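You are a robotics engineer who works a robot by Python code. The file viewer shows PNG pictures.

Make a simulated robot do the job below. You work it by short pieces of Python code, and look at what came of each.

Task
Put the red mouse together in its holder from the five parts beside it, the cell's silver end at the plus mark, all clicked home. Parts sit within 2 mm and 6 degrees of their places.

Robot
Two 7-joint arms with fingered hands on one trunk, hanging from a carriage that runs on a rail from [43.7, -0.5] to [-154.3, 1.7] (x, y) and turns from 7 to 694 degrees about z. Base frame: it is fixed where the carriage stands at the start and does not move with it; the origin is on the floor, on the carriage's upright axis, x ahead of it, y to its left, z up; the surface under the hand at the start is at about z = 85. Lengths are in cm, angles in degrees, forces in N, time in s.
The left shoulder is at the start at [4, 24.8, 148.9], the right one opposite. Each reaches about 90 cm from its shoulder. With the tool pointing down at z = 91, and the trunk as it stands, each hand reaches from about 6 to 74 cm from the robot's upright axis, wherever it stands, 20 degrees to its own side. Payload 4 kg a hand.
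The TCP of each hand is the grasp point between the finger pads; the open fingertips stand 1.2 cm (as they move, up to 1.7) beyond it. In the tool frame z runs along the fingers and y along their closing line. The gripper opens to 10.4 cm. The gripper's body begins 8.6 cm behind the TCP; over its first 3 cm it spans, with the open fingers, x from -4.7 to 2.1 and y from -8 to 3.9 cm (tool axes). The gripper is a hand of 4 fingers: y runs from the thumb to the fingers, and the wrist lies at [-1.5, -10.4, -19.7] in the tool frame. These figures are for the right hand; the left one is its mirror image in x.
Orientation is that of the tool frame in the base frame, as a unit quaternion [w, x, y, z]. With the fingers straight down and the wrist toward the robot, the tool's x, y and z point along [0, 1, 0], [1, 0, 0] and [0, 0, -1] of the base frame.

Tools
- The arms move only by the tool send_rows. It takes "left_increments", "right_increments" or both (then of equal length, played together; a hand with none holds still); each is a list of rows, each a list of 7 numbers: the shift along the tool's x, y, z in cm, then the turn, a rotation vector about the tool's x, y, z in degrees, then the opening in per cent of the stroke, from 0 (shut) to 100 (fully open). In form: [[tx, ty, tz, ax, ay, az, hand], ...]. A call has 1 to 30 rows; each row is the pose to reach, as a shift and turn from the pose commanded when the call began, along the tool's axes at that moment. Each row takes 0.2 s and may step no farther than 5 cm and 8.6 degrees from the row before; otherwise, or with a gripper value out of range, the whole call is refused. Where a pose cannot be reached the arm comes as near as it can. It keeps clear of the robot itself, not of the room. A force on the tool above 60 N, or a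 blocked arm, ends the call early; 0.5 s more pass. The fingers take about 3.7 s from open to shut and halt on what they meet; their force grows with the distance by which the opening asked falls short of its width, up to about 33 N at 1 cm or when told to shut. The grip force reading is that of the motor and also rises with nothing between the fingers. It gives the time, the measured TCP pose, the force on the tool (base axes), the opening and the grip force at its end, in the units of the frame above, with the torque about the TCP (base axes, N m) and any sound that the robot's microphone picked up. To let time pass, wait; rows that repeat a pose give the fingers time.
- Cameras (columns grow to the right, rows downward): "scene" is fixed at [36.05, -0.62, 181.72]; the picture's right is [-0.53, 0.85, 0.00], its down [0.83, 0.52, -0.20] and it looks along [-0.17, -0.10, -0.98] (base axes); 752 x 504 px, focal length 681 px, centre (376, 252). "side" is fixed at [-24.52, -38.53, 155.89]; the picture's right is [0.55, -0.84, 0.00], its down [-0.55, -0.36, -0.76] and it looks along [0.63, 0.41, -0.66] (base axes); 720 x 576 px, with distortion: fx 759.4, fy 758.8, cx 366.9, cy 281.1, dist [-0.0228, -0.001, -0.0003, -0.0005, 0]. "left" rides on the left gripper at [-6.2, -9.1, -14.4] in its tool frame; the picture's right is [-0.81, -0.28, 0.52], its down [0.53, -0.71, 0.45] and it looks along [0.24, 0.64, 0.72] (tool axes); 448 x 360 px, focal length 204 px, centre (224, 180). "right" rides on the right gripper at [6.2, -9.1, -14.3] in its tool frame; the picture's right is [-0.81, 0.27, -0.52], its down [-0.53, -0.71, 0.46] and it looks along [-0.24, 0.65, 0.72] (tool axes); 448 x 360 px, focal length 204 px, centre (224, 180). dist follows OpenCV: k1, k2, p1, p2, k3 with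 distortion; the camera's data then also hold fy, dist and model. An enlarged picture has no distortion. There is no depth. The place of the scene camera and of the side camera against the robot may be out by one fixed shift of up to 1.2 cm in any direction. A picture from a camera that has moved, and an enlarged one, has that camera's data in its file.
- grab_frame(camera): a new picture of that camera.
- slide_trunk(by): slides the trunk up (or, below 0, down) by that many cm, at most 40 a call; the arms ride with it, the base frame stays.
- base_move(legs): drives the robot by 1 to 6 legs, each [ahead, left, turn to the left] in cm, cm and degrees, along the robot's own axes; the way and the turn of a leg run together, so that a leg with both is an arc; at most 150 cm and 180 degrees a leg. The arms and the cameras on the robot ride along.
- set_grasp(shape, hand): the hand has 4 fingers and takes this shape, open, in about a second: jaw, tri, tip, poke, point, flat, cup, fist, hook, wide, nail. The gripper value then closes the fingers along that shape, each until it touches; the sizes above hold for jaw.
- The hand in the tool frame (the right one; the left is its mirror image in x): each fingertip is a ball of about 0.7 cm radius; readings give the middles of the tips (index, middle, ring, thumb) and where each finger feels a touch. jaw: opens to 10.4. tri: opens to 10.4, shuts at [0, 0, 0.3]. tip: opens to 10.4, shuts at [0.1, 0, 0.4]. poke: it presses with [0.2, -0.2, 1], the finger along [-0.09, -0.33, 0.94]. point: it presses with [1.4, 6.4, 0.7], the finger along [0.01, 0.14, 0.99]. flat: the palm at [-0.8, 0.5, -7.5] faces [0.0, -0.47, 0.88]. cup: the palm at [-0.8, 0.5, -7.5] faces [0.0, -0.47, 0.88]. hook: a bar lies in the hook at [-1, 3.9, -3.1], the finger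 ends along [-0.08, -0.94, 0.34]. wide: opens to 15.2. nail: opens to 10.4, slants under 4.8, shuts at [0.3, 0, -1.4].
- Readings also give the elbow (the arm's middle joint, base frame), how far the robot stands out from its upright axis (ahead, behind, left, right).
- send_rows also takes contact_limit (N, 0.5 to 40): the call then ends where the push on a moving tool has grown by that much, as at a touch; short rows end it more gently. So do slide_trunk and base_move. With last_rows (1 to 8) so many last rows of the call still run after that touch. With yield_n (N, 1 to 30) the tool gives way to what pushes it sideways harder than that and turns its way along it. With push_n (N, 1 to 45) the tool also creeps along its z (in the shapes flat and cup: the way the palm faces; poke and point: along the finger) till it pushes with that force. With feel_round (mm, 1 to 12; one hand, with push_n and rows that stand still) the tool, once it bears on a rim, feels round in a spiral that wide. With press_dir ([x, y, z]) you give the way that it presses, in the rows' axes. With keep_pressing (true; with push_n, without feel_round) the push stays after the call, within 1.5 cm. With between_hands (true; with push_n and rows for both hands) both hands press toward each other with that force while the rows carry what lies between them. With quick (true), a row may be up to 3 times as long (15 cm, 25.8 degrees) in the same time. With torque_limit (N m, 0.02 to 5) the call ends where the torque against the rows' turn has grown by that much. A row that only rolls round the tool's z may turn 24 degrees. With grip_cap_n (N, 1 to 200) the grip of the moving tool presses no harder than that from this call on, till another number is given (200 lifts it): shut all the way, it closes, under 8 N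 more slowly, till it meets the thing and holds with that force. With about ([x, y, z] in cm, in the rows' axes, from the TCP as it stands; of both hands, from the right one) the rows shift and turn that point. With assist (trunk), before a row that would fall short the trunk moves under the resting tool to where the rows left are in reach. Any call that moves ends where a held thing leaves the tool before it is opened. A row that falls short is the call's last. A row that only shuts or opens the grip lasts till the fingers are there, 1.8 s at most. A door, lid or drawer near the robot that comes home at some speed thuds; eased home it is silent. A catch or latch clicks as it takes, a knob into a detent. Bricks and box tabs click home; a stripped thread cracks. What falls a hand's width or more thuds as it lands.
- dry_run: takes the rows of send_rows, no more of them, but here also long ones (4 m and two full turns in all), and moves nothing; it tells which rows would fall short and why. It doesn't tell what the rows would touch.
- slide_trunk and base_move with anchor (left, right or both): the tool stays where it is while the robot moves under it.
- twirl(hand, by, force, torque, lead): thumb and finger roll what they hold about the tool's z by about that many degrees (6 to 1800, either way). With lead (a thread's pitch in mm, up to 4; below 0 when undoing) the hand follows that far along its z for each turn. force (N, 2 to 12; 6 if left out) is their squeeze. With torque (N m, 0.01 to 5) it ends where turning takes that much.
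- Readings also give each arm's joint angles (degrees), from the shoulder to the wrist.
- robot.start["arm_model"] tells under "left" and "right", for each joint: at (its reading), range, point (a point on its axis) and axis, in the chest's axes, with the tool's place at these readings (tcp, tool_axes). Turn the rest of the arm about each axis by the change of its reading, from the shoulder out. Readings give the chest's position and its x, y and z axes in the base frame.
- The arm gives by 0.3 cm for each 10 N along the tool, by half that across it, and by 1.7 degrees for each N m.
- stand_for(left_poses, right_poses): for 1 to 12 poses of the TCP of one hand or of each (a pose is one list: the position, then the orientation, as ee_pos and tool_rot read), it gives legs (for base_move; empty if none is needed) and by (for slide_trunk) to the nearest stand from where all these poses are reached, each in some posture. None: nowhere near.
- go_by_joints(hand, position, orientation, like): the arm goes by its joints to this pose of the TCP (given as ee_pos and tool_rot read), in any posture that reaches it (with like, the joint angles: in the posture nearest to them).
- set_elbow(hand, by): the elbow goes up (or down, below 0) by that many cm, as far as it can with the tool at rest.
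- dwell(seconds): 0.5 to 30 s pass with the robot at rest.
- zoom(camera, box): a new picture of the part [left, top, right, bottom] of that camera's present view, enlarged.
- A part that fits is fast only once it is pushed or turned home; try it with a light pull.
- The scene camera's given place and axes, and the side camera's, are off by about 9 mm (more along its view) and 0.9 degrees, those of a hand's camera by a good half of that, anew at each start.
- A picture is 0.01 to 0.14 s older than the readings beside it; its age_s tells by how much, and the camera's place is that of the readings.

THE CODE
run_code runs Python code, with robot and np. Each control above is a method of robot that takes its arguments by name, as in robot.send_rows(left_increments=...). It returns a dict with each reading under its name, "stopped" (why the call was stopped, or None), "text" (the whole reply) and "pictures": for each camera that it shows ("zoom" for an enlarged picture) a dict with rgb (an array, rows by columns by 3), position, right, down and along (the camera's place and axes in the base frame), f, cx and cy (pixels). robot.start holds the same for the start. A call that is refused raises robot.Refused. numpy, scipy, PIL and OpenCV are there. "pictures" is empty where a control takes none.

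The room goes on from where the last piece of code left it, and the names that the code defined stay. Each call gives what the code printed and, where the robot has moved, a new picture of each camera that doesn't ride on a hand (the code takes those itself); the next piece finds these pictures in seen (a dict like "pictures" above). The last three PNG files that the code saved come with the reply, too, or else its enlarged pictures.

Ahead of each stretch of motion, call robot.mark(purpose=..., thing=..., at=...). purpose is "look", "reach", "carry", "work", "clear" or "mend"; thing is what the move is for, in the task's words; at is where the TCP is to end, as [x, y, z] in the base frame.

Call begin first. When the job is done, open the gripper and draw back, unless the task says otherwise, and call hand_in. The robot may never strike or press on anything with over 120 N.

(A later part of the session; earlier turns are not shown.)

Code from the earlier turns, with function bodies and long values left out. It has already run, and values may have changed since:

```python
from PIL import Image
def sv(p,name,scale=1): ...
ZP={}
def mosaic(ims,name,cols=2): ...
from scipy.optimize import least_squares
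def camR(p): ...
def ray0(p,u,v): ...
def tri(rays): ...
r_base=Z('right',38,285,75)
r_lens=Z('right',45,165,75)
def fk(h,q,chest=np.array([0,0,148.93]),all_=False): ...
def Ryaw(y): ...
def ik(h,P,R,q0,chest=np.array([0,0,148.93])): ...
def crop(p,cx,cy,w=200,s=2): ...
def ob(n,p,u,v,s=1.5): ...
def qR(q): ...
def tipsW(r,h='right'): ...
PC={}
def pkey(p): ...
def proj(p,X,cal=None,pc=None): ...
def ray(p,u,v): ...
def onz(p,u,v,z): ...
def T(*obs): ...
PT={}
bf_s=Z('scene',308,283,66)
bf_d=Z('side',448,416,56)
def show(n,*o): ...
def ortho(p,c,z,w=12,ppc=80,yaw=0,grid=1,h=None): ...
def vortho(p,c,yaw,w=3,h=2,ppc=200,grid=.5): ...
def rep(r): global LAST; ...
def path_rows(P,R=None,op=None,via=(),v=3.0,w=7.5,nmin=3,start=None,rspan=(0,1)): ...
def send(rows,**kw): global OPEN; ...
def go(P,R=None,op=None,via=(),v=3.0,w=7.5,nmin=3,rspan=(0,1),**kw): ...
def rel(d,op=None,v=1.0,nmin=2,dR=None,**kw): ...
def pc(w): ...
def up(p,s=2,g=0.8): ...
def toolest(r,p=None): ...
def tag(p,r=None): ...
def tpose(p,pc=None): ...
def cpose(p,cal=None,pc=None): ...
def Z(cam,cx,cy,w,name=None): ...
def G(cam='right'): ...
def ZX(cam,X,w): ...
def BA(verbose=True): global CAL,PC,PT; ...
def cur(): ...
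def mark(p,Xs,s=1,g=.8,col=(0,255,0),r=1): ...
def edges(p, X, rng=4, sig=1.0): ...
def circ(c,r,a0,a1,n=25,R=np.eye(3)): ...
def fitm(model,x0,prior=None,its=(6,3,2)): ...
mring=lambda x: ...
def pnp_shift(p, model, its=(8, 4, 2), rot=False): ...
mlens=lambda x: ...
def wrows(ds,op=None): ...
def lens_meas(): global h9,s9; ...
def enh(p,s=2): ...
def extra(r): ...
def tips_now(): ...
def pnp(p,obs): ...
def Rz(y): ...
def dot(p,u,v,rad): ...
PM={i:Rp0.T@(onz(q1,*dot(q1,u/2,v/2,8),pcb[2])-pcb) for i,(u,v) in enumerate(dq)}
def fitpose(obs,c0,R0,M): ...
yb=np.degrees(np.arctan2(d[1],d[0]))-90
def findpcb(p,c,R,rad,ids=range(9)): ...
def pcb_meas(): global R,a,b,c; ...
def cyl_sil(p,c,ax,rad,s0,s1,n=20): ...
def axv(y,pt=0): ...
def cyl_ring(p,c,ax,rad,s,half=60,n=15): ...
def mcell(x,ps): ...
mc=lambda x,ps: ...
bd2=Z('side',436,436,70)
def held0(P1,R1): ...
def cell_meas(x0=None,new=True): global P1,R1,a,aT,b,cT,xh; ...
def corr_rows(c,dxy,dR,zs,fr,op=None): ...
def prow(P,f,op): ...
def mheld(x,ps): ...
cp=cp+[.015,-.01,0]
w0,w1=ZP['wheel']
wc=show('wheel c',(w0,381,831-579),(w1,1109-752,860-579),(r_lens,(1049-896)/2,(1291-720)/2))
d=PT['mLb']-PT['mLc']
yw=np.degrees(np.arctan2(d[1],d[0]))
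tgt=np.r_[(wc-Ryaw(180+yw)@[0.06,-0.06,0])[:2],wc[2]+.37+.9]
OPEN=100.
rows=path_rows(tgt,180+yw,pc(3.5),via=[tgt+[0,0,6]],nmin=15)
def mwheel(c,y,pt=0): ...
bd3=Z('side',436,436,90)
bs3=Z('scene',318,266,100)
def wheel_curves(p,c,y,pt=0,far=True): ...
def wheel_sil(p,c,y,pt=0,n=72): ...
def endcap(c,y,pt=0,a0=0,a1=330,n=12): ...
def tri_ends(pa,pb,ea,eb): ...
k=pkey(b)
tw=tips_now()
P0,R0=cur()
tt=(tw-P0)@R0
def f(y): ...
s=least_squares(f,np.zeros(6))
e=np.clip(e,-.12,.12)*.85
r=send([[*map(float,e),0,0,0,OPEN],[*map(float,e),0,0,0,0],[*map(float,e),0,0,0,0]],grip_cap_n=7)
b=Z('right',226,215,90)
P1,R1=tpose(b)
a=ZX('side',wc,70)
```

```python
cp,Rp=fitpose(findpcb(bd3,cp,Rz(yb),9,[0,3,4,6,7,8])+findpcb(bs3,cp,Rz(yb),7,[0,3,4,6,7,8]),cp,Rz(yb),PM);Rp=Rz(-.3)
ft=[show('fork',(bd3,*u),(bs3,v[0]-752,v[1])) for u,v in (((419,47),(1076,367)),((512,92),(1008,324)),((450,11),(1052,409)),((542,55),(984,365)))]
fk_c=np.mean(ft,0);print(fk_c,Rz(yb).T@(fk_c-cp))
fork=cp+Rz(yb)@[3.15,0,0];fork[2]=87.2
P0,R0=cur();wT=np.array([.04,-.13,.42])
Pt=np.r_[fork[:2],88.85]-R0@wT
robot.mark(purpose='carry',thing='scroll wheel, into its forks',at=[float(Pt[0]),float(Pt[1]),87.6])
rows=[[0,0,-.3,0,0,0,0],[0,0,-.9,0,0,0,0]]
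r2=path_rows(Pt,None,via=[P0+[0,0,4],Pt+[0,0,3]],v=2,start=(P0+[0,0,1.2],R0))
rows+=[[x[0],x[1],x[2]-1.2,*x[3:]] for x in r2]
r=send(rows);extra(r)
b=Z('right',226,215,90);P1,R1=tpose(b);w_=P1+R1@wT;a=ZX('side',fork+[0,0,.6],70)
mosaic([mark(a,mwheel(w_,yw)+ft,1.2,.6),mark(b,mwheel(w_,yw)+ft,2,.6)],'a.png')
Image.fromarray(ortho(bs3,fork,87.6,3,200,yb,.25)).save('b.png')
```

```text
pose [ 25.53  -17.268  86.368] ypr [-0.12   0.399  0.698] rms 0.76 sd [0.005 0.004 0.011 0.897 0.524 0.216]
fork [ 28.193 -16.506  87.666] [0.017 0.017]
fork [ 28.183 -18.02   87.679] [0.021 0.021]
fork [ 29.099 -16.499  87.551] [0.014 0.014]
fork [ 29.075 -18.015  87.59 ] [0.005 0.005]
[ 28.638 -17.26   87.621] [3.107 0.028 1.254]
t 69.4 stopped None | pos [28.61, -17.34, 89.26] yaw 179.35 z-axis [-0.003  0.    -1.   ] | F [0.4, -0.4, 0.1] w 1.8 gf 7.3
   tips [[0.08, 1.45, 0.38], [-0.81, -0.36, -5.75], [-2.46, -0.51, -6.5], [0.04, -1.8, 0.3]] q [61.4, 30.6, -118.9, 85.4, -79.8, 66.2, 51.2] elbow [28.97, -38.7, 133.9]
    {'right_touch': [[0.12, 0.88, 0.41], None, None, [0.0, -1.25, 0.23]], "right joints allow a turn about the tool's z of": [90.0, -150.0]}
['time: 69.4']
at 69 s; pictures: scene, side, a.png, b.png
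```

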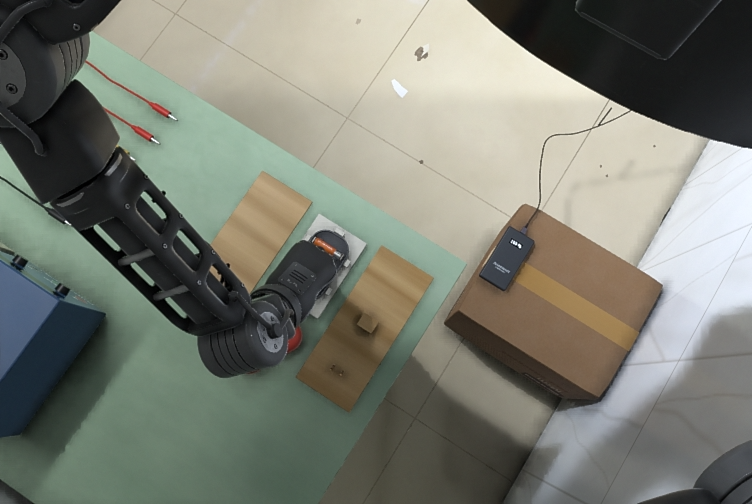

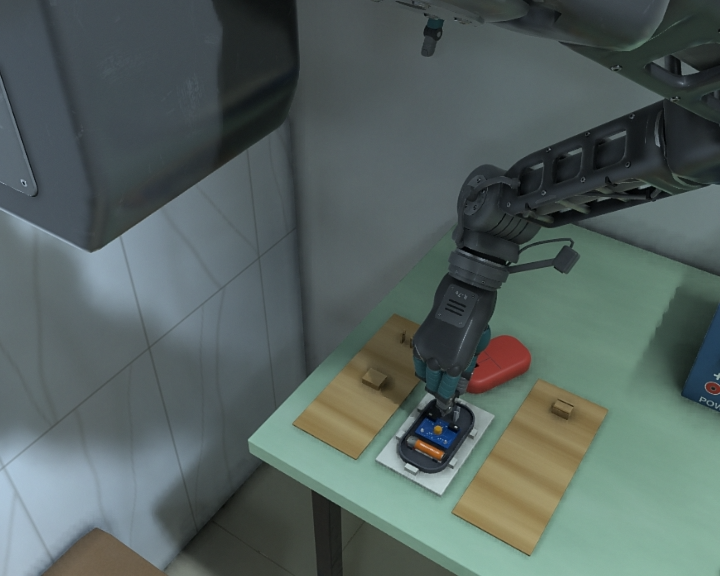

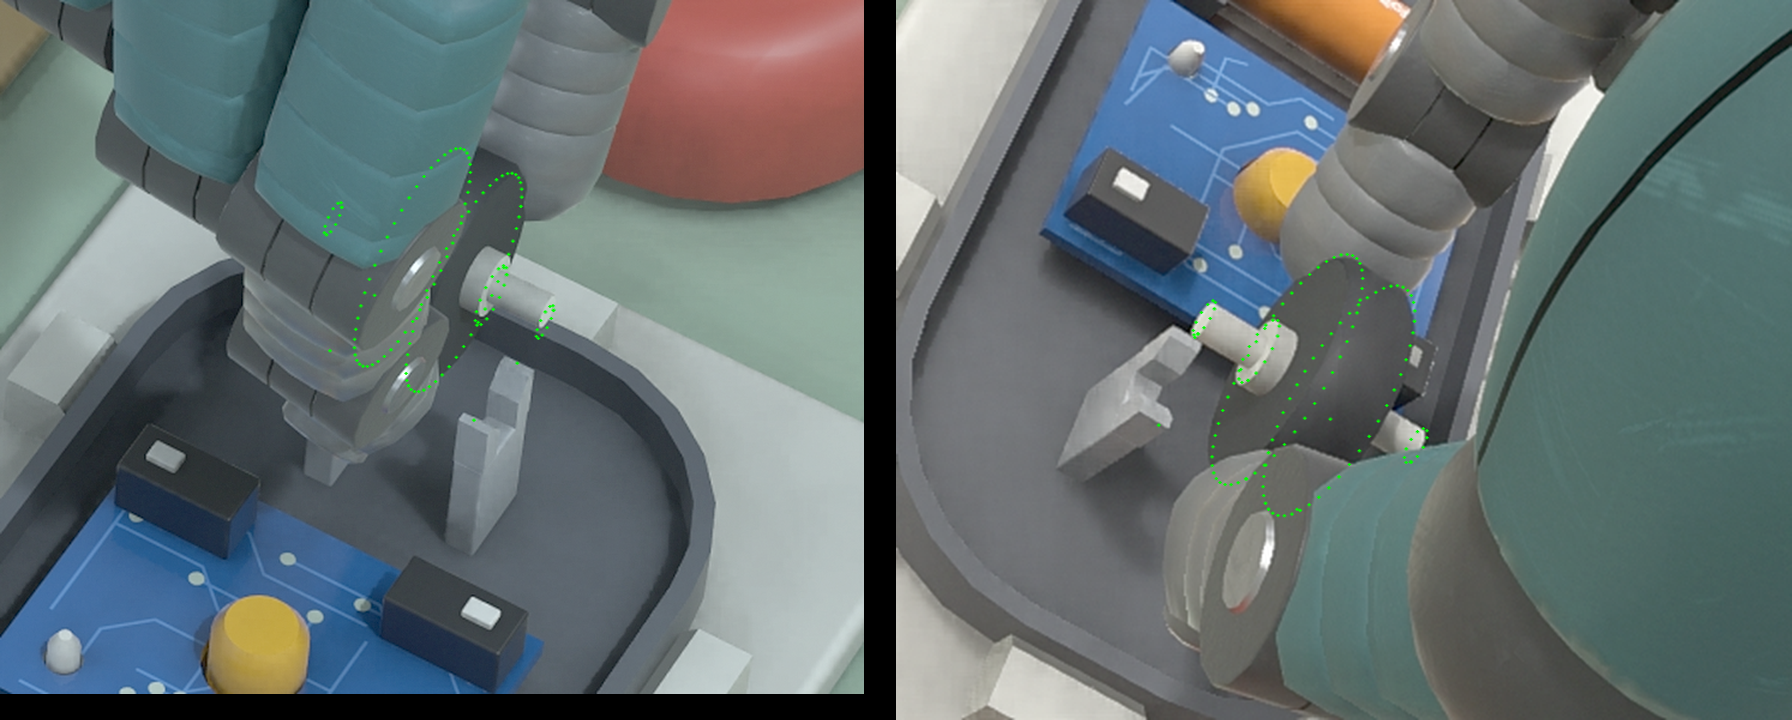

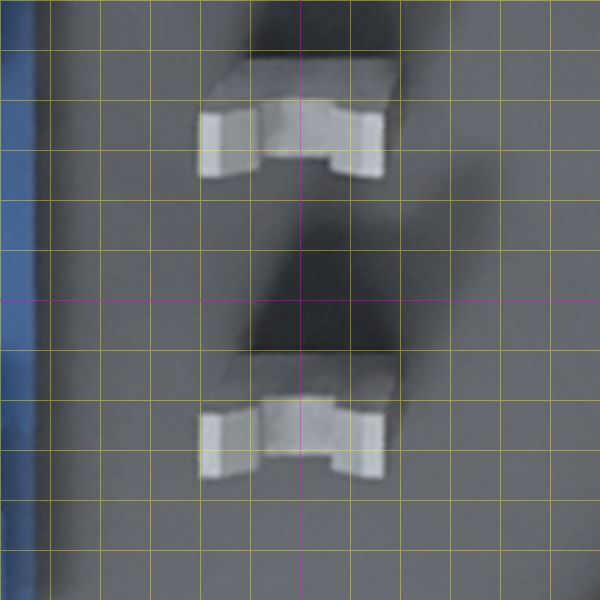

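```python
fork=np.array([28.637,-17.263,87.2])
def mw(x,pa,pb):
    c=x[:3];ax=axv(x[3]+90,x[4])
    out=cyl_sil(pa,c,ax,.16,-1.05,-.7,8)+cyl_sil(pb,c,ax,.16,-1.05,-.7,8)+cyl_sil(pb,c,ax,.16,.85,1.05,6)[:2]
    out+=[cyl_ring(p,c,ax,.3,-.35,70,12) for p in (pa,pb)]+[cyl_ring(pb,c,ax,.16,1.1,60,6)]
    return out
def wheel_meas(new=True,x0=None,ids=(4,5,7)):
    global a,b,P1,R1,xw,wT
    if new: b=Z('right',226,215,90);a=ZX('side',fork+[0,0,.6],70)
    ds=np.mean([onz(a,u,v,cp[2])-(cp+Rp@PM[i]) for _,i,u,v in findpcb(a,cp,Rp,10,[7])],0);print('base shift',ds)
    pnp(b,[(b,cp+Rp@PM[i],u,v) for _,i,u,v in findpcb(b,cp,Rp,6,ids)])
    P1,R1=tpose(b);x0=np.r_[P1+R1@wT,yb,0] if x0 is None else x0
    xw=fitm(lambda x:mw(x,a,b),x0,prior=np.array([.2,.2,.2,1.5,1.5]),its=(7,4,2));wT=R1.T@(xw[:3]-P1)
    print('err',xw[:3]-fork,'yaw',xw[3]-yb,'pitch',xw[4],'in hand',wT)
    mosaic([mark(a,[X for p,X in mw(xw,a,b) if p is a]+ft,1.2,.6),mark(b,[X for p,X in mw(xw,a,b) if p is b]+ft,2,.6)],'a.png')
m=show('end',(a,547/1.2,313/1.2),(b,(1204-896)/2,319/2))
wheel_meas(False,np.r_[m+1.1*axv(90+yb),yb,0])
e=fork-xw[:3]
if np.abs(e[:2]).max()<.3:
    r=send(wrows([[e[0]*t,e[1]*t,-z] for t,z in ((.6,.15),(1,.5),(1,.85),(1,xw[2]-87.85))]),contact_limit=2);extra(r)
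    wheel_meas()
```

```text
end [ 28.718 -18.395  88.897] [0.016 0.016]
base shift [-0. -0.  0.]
pnp [ 0.031  0.035 -0.009  0.003 -0.003 -0.003] 0.08
fit [ 28.757 -17.268  88.867   0.032  -0.71 ] rms 0.39 n 69 sd [0.003 0.001 0.004 0.179 0.241]
err [ 0.12  -0.005  1.667] yaw 0.40614317118892995 pitch -0.7099338927634714 in hand [ 0.062 -0.174  0.376]
t 70.7 stopped None | pos [28.59, -17.12, 88.25] yaw 179.51 z-axis [-0.003  0.    -1.   ] | F [-0.3, 0.3, -0.3] w 1.8 gf 6.7
   tips [[0.08, 1.45, 0.38], [-0.81, -0.36, -5.75], [-2.46, -0.51, -6.5], [0.04, -1.8, 0.3]] q [60.1, 29.5, -118.8, 83.0, -79.8, 65.8, 50.2] elbow [28.99, -38.48, 132.98]
    {'right_touch': [[0.01, 0.84, 0.34], None, None, [0.08, -1.21, 0.33]], "right joints allow a turn about the tool's z of": [90.0, -150.0]}
['time: 70.7']
base shift [0.005 0.007 0.   ]
pnp [ 0.027  0.004 -0.012  0.001 -0.004  0.007] 0.45
fit [ 28.742 -17.218  87.765  -0.178  -0.355] rms 0.51 n 68 sd [0.004 0.002 0.005 0.231 0.316]
err [0.105 0.045 0.565] yaw 0.1959123353184123 pitch -0.35484245542087334 in hand [ 0.05  -0.155  0.408]
at 71 s; pictures: scene, side, a.png
```

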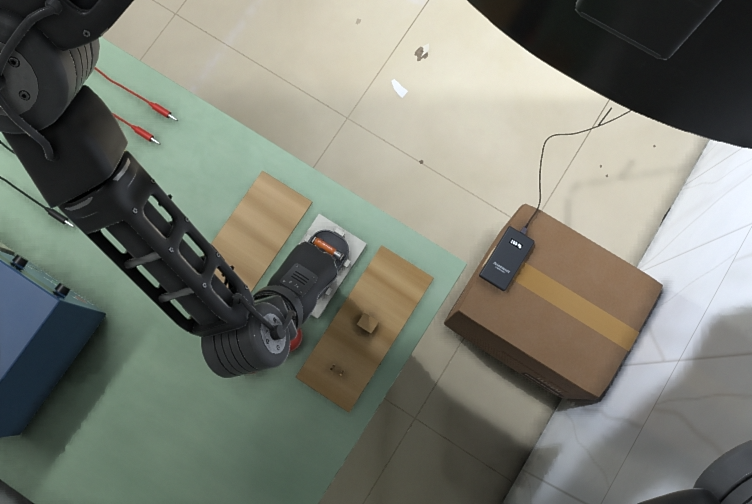

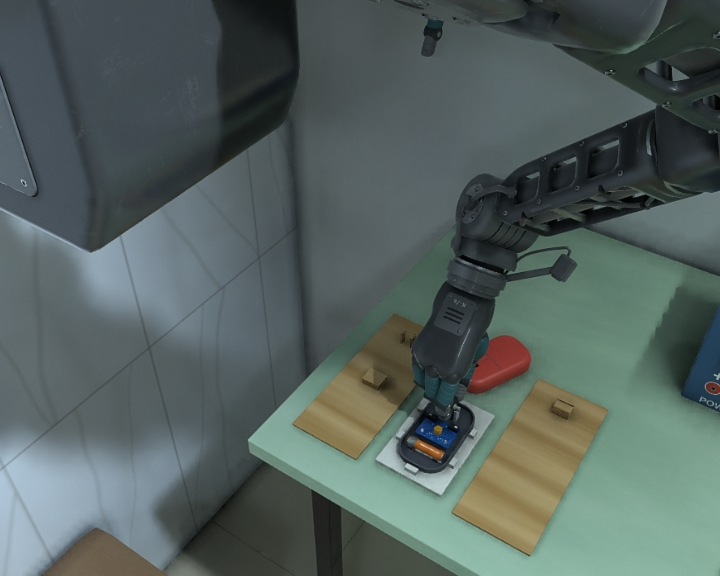

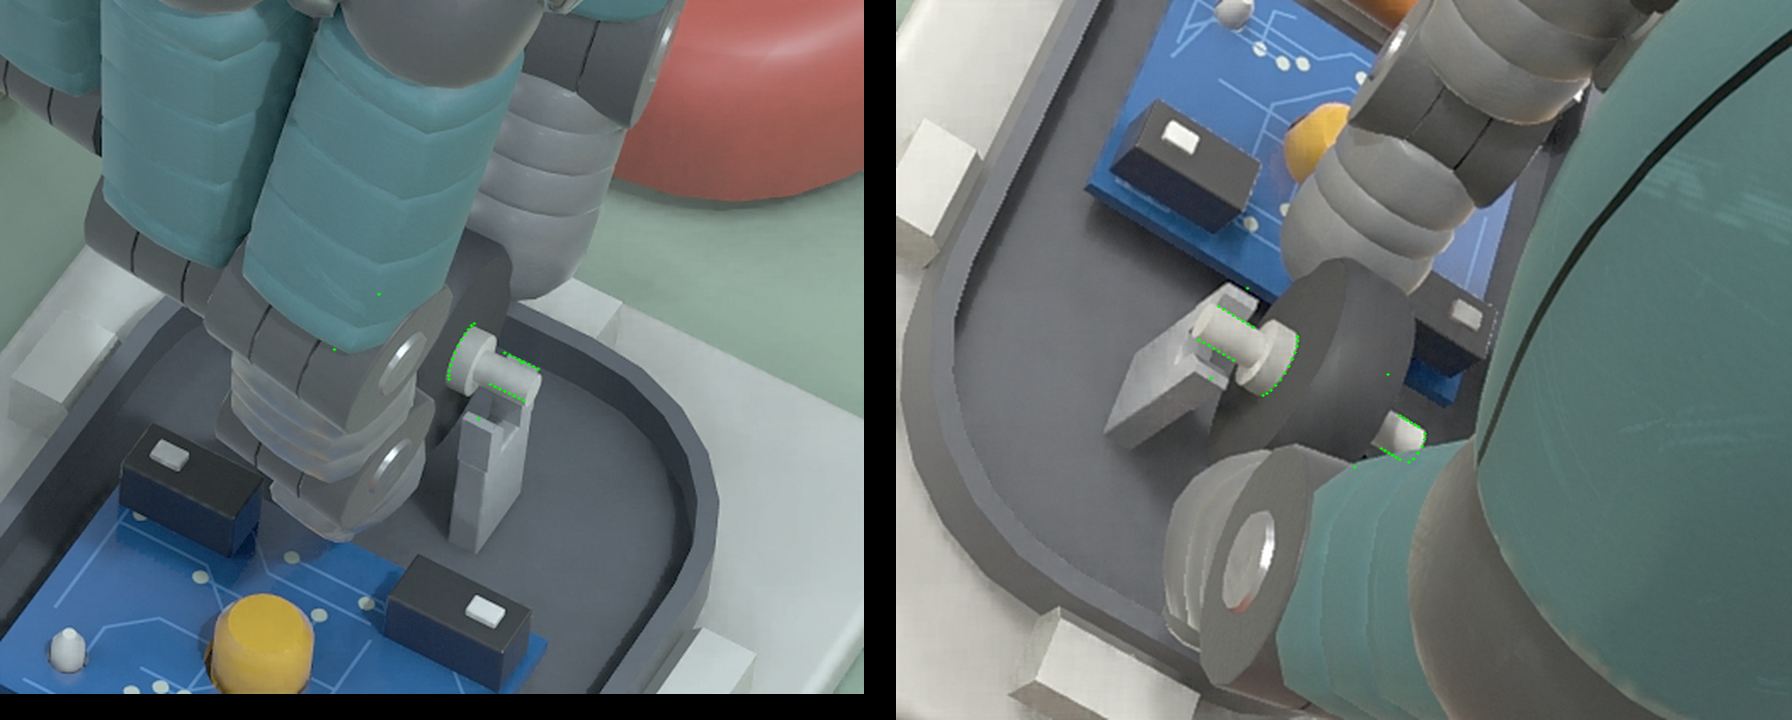

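```python
r=send(wrows([[-.095,-.045,-z] for z in (.04,.16,.3)]),contact_limit=2);extra(r)
wheel_meas(ids=(4,5))
```

```text
t 71.6 stopped None | pos [28.51, -17.25, 88.02] yaw 179.51 z-axis [-0.003  0.    -1.   ] | F [0.1, 0.5, -0.6] w 1.8 gf 7.0
   tips [[0.08, 1.45, 0.38], [-0.81, -0.36, -5.75], [-2.46, -0.51, -6.5], [0.04, -1.8, 0.3]] q [59.8, 29.5, -118.9, 82.8, -79.9, 65.6, 50.0] elbow [28.89, -38.42, 133.06]
    {'right_touch': [[0.11, 0.98, 0.37], None, None, [-0.01, -1.21, 0.32]], "right joints allow a turn about the tool's z of": [90.0, -150.0]}
['time: 71.6']
base shift [0.005 0.007 0.   ]
pnp [ 0.01   0.045  0.007  0.002  0.    -0.005] 0.02
fit [ 28.586 -17.286  87.509   0.086  -0.818] rms 0.41 n 72 sd [0.003 0.002 0.005 0.21  0.286]
err [-0.051 -0.023  0.309] yaw 0.45934931553152947 pitch -0.8176698319966965 in hand [ 0.055 -0.166  0.392]
at 72 s; pictures: scene, side, a.png
```

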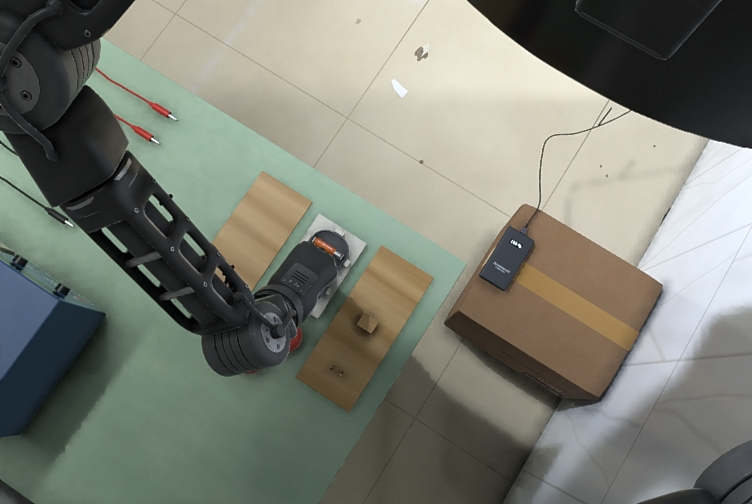

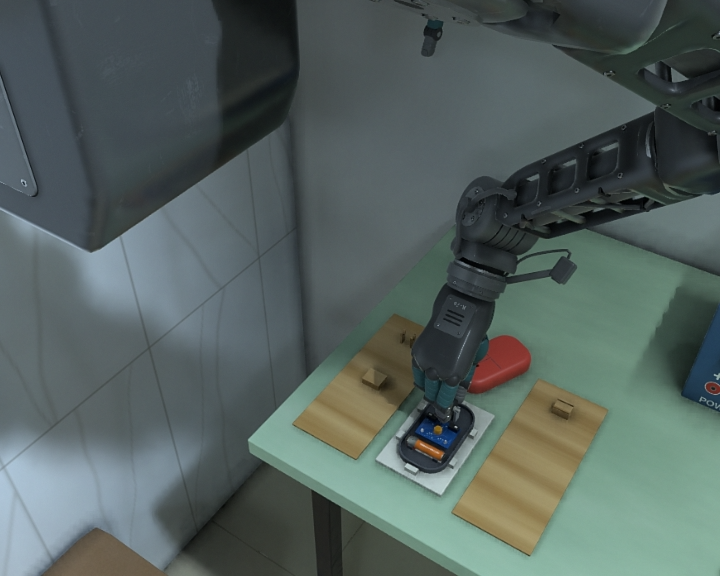

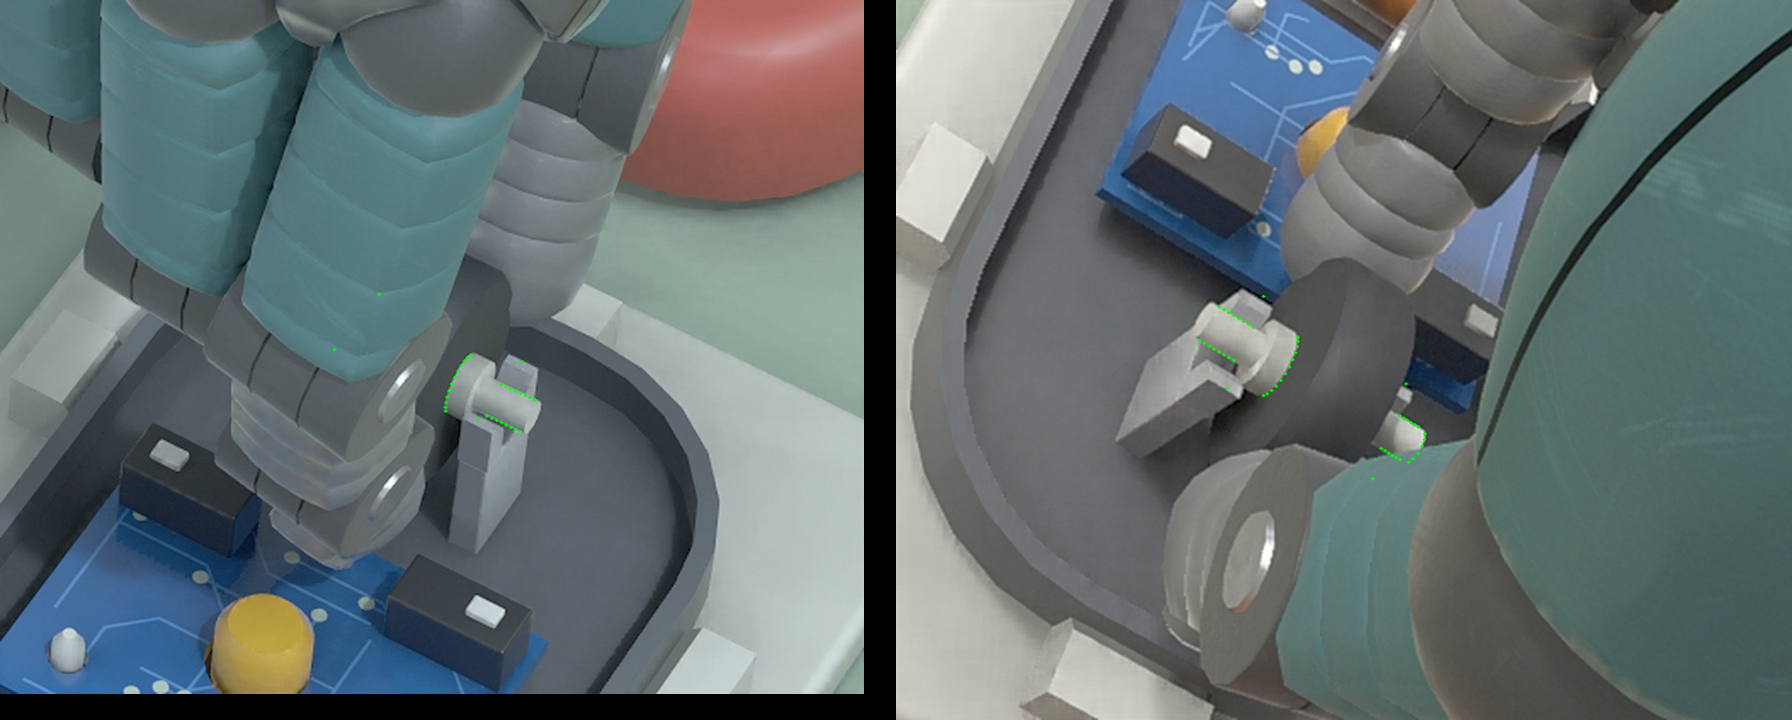

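```python
robot.mark(purpose='work',thing='scroll wheel, press home in its forks',at=[28.5,-17.2,87.5])
r=send(wrows([[.035,.015,-z] for z in (.1,.22,.35,.48,.6)]),contact_limit=6,grip_cap_n=10);extra(r)
wheel_meas(ids=(4,5))
```

```text
t 73.3 stopped stopped in row 5 (right hand): the force on the tool changed by as much as was asked; the commanded pose now lies on the row's line, as far along as the tool got | pos [28.37, -17.26, 87.76] yaw 179.51 z-axis [-0.003  0.    -1.   ] | F [-0.9, 1.0, 0.3] w 1.79 gf 10.0
   tips [[0.06, 1.34, 0.4], [-0.81, -0.36, -5.75], [-2.48, -0.41, -6.48], [0.04, -1.8, 0.3]] q [59.4, 29.2, -118.8, 82.1, -79.8, 65.5, 49.7] elbow [29.14, -38.33, 132.63]
    {'right_touch': [[0.05, 1.0, 0.4], None, None, [0.08, -1.25, 0.33]], "right joints allow a turn about the tool's z of": [90.0, -150.0], 'stopped in row 5 (right hand)': "the force on the tool changed by as much as was asked; the commanded pose now lies on the row's line, as far along as the tool got"}
['time: 73.3', "stopped in row 5 (right hand): the force on the tool changed by as much as was asked; the commanded pose now lies on the row's line, as far along as the tool got"]
base shift [0.003 0.013 0.   ]
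pnp [ 0.022  0.007 -0.016  0.001 -0.003 -0.   ] 0.06
fit [ 28.603 -17.258  87.196  -0.051  -0.353] rms 0.42 n 66 sd [0.004 0.002 0.006 0.255 0.378]
err [-0.034  0.005 -0.004] yaw 0.32221062028717534 pitch -0.35289860890544916 in hand [ 0.034 -0.192  0.397]
at 73 s; pictures: scene, side, a.png
```

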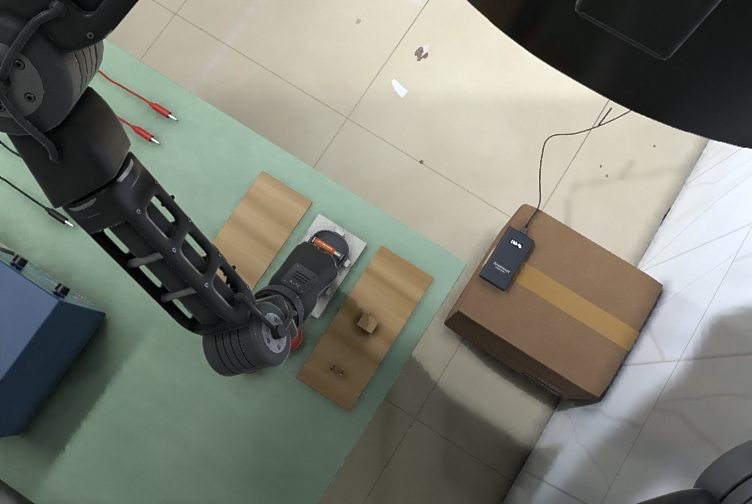

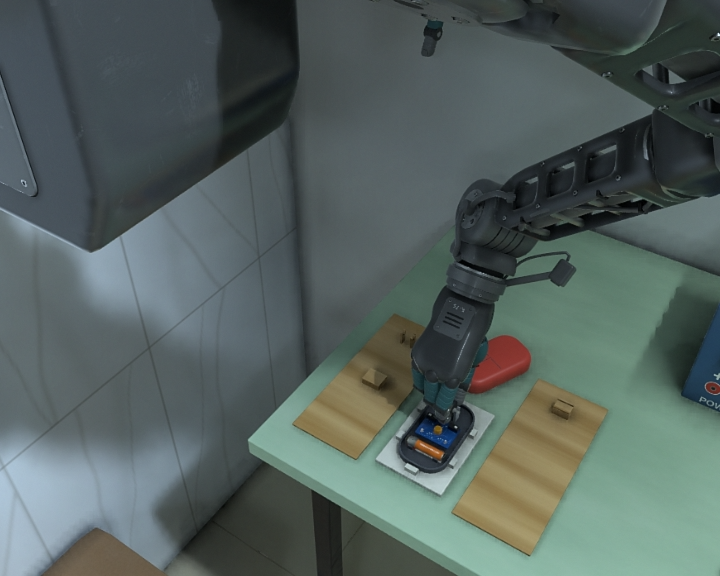

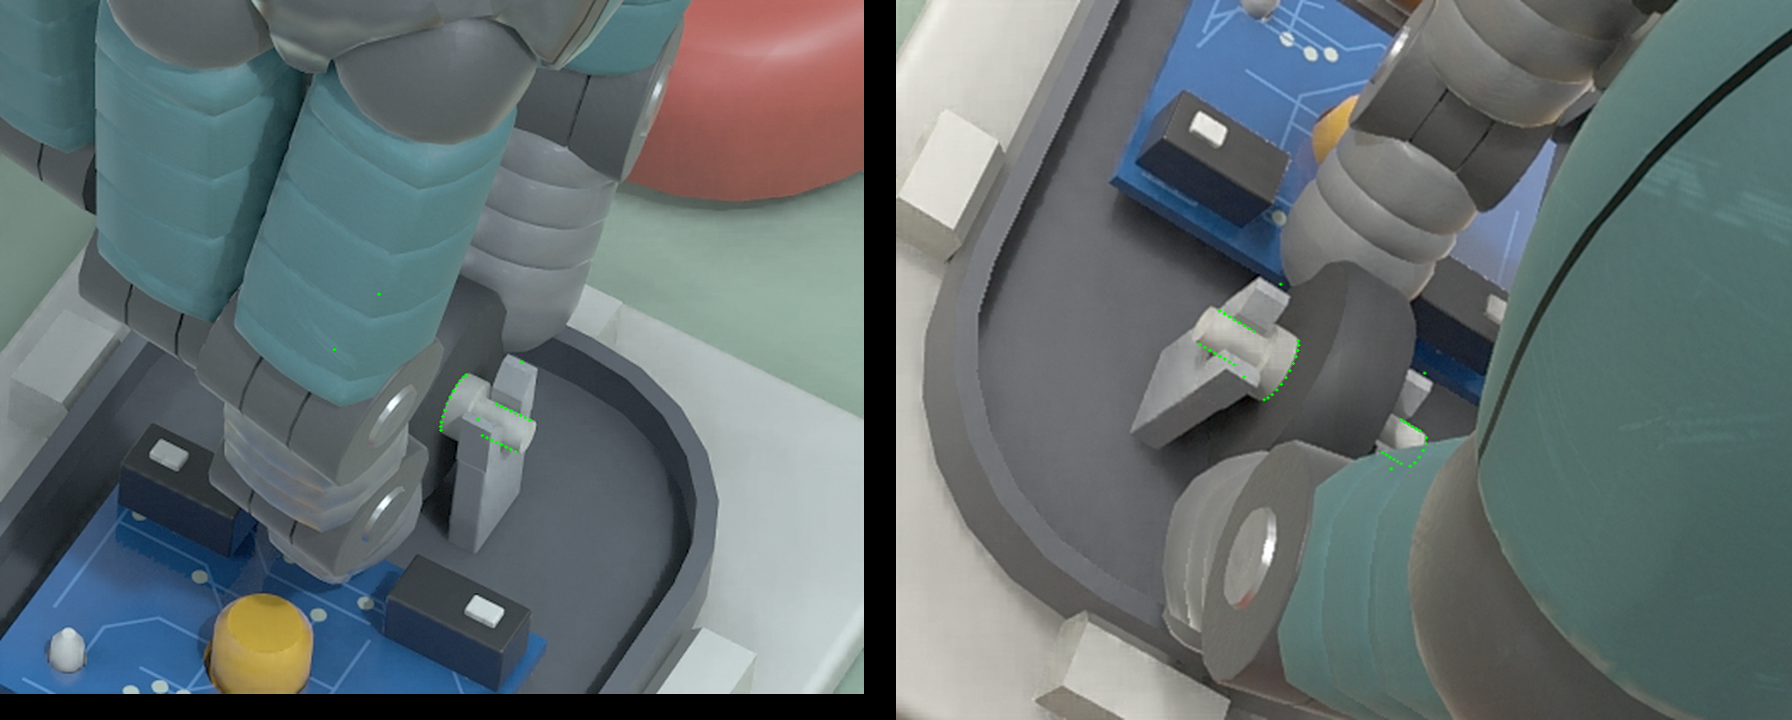

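```python
show('slot floor M',(bf_s,296,202),(bf_d,1231-752,247),(r_base,600/2,130/2))
r=send(wrows([[0.02,0,0]]*5),push_n=13,grip_cap_n=12);extra(r)
wheel_meas(ids=(4,5))
```

```text
slot floor M [ 28.576 -18.054  87.071] [0.02  0.063 0.052]
t 74.4 stopped None | pos [28.36, -17.27, 87.71] yaw 179.35 z-axis [-0.009 -0.003 -1.   ] | F [-1.4, 0.0, 11.5] w 1.77 gf 11.9
   tips [[0.1, 1.2, 0.28], [-0.81, -0.36, -5.75], [-2.48, -0.41, -6.48], [0.04, -1.8, 0.3]] q [59.2, 29.0, -118.7, 81.6, -79.5, 65.8, 49.4] elbow [28.71, -38.25, 132.19]
    {'left_mean force': [0.13, 0.03, -0.05], 'right_mean force': [-1.9, 0.23, 12.67], 'right_touch': [[0.14, 1.25, 0.83], None, None, [0.02, -1.32, 0.23]], "right joints allow a turn about the tool's z of": [90.0, -150.0]}
['time: 74.4']
base shift [0.003 0.006 0.   ]
pnp [ 0.011  0.002 -0.008  0.    -0.001  0.   ] 0.03
fit [ 28.606 -17.274  87.18   -0.718   0.509] rms 0.49 n 67 sd [0.004 0.002 0.007 0.281 0.423]
err [-0.031 -0.011 -0.02 ] yaw -0.3445590450078192 pitch 0.5092265347297277 in hand [ 0.048 -0.218  0.37 ]
at 74 s; pictures: scene, side, a.png
```

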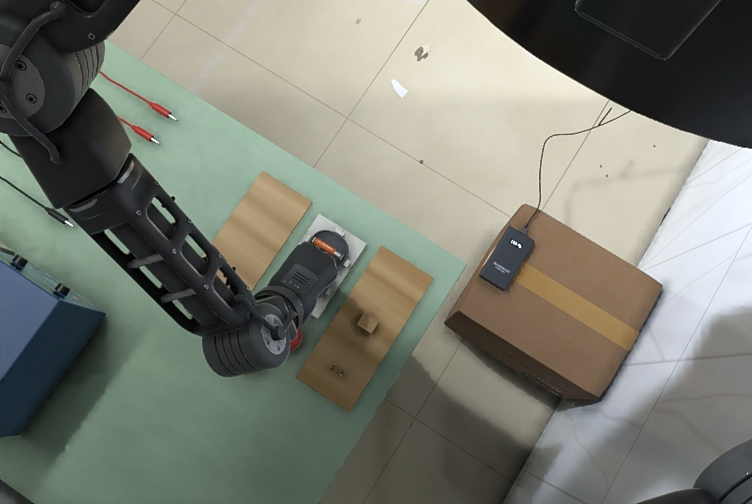

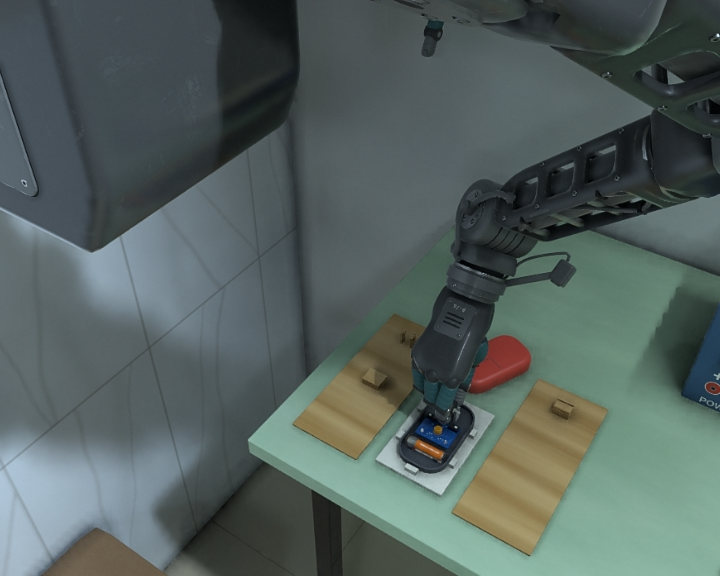

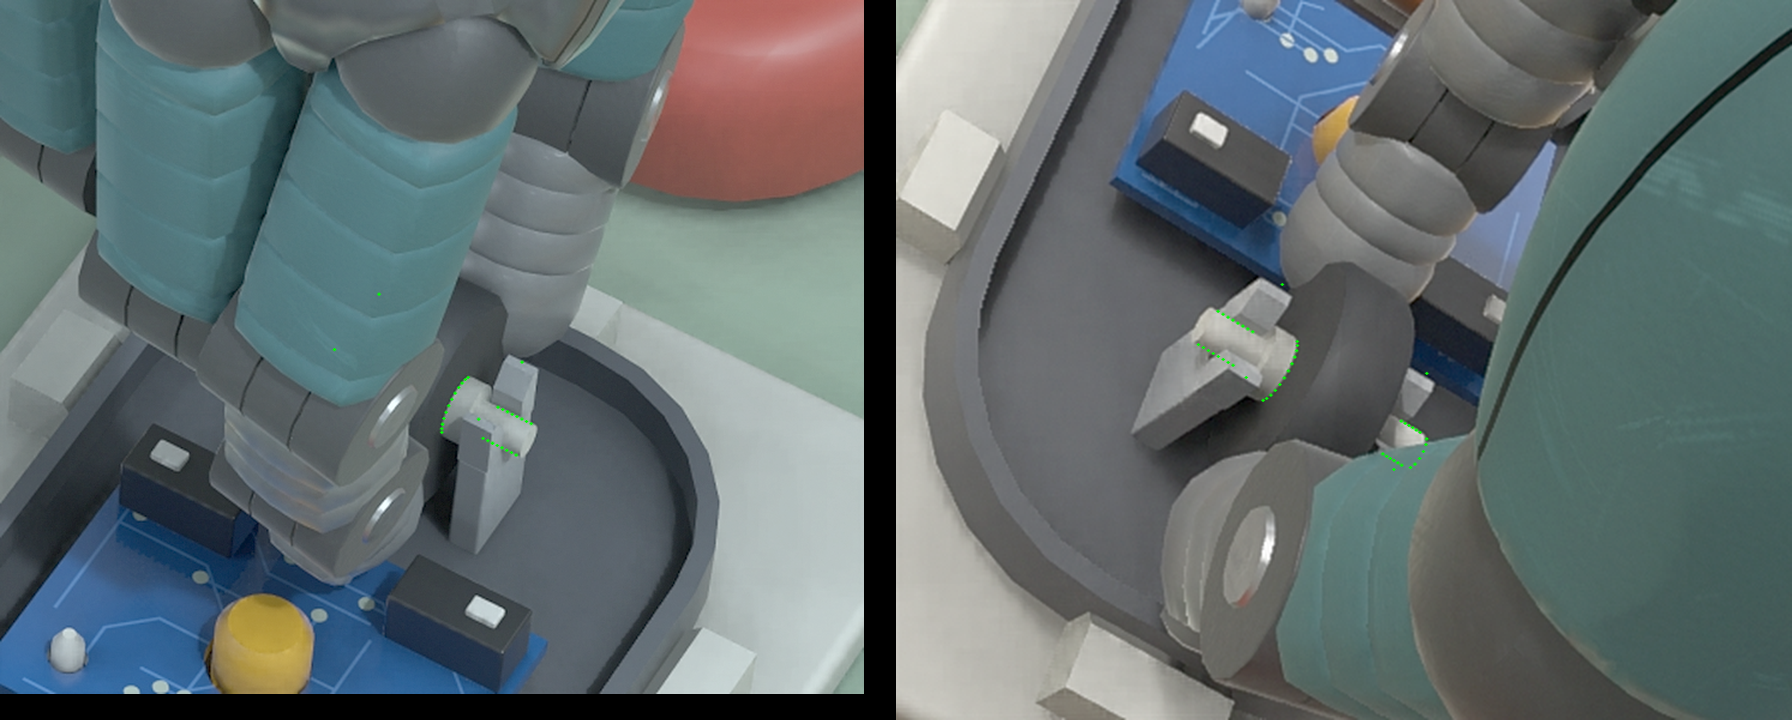

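```python
cM=np.r_[(fork+Rz(yb)@[0,-.9,0])[:2],87.2]
aa=ZX('side',cM,36);bb=ZX('right',cM,50)
mosaic([vortho(bd3,cM,yb,2,3.2,200,.2),vortho(bd2,cM,yb,2,3.2,200,.2),vortho(bb,cM,yb,2,3.2,200,.2),vortho(bb,cM+[0,-.2,0],yb,2,3.2,200,.2)],'a.png',4)
mosaic([up(aa,1.2,.6),up(bb,2,.7)],'b.png')
```

```text
at 74 s; pictures: a.png, b.png
```

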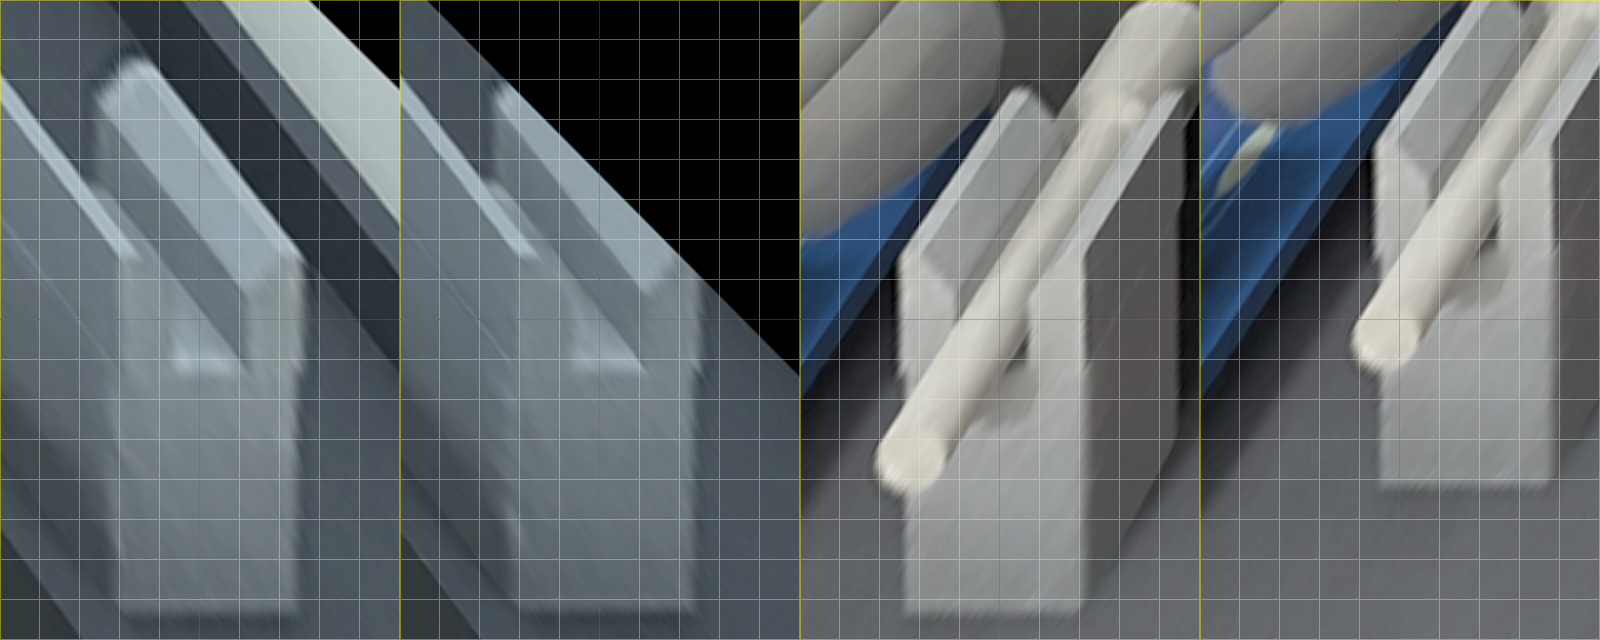

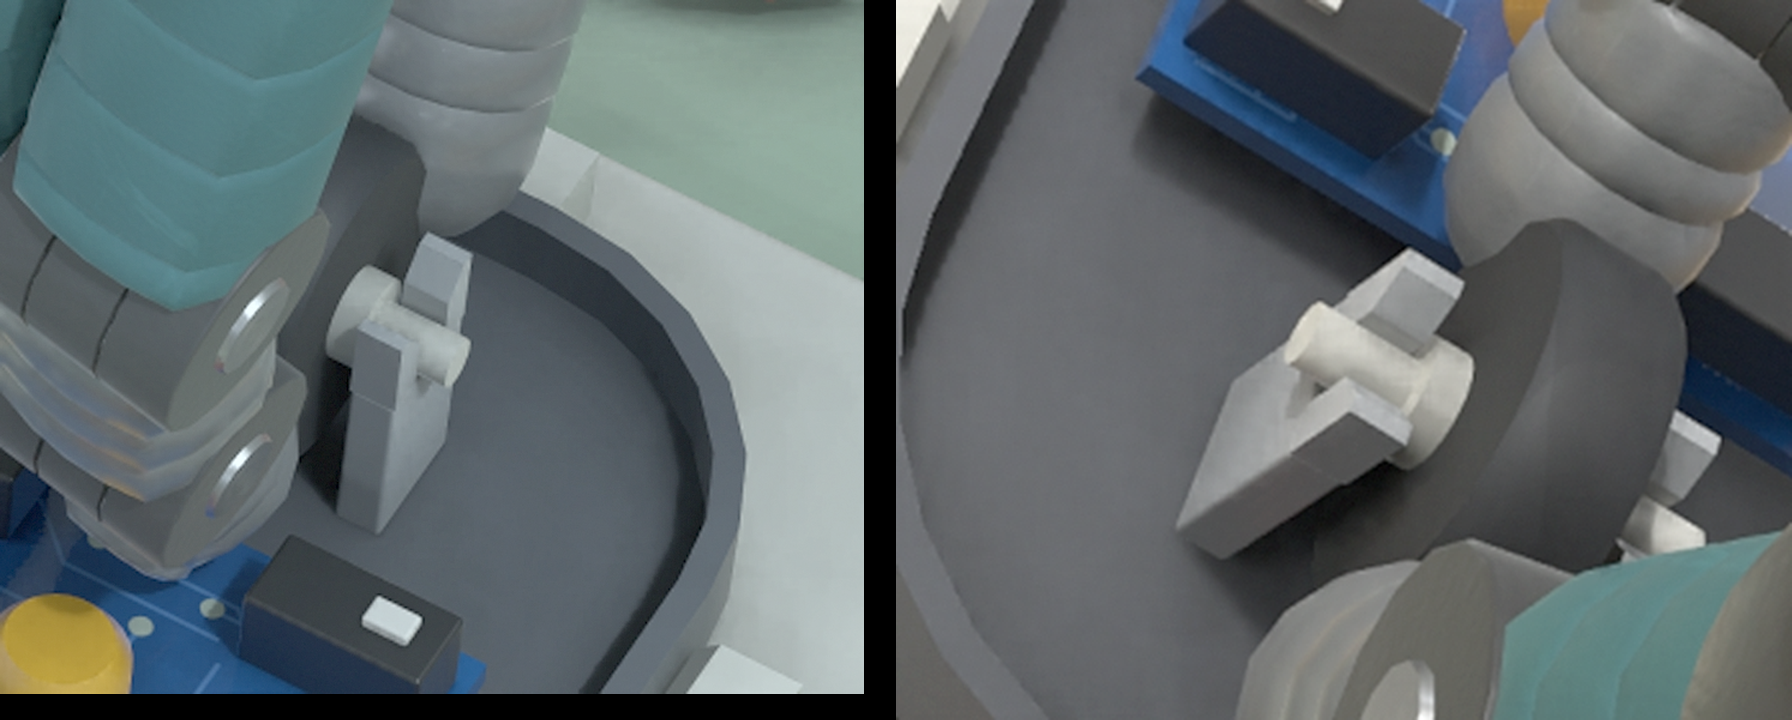

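```python
r=send(wrows([[0.05,0,.3],[.1,0,.4],[.12,0,.55],[.15,0,1.4],[.15,0,2.3],[.15,0,2.35],[.15,0,2.35]],[0,pc(2.2),pc(2.5),pc(2.5),pc(2.2),pc(1.6),0]));extra(r)
wheel_meas(ids=(4,5),x0=xw);print(P1)
```

```text
t 77.7 stopped None | pos [28.46, -17.33, 89.44] yaw 179.51 z-axis [-0.003 -0.003 -1.   ] | F [0.3, 0.1, -0.7] w 0.0 gf 3.1
   tips [[0.26, 0.36, 0.38], [-0.85, -0.35, -5.04], [-2.52, -0.74, -5.79], [-0.15, -0.61, 0.3]] q [61.4, 30.9, -118.6, 85.8, -80.0, 66.4, 51.4] elbow [29.07, -39.47, 133.92]
    {"right joints allow a turn about the tool's z of": [90.0, -150.0]}
['time: 77.7']
base shift [0.008 0.018 0.   ]
pnp [ 0.02  -0.007 -0.017 -0.    -0.004  0.001] 0.08
fit [ 28.706 -17.258  87.194  -2.938   1.564] rms 0.79 n 65 sd [0.013 0.004 0.024 0.81  1.41 ]
err [ 0.069  0.005 -0.006] yaw -2.5647058909006706 pitch 1.5636440404715315 in hand [-0.023 -0.181  2.212]
[ 28.529 -17.275  89.406]
at 78 s; pictures: scene, side, a.png
```

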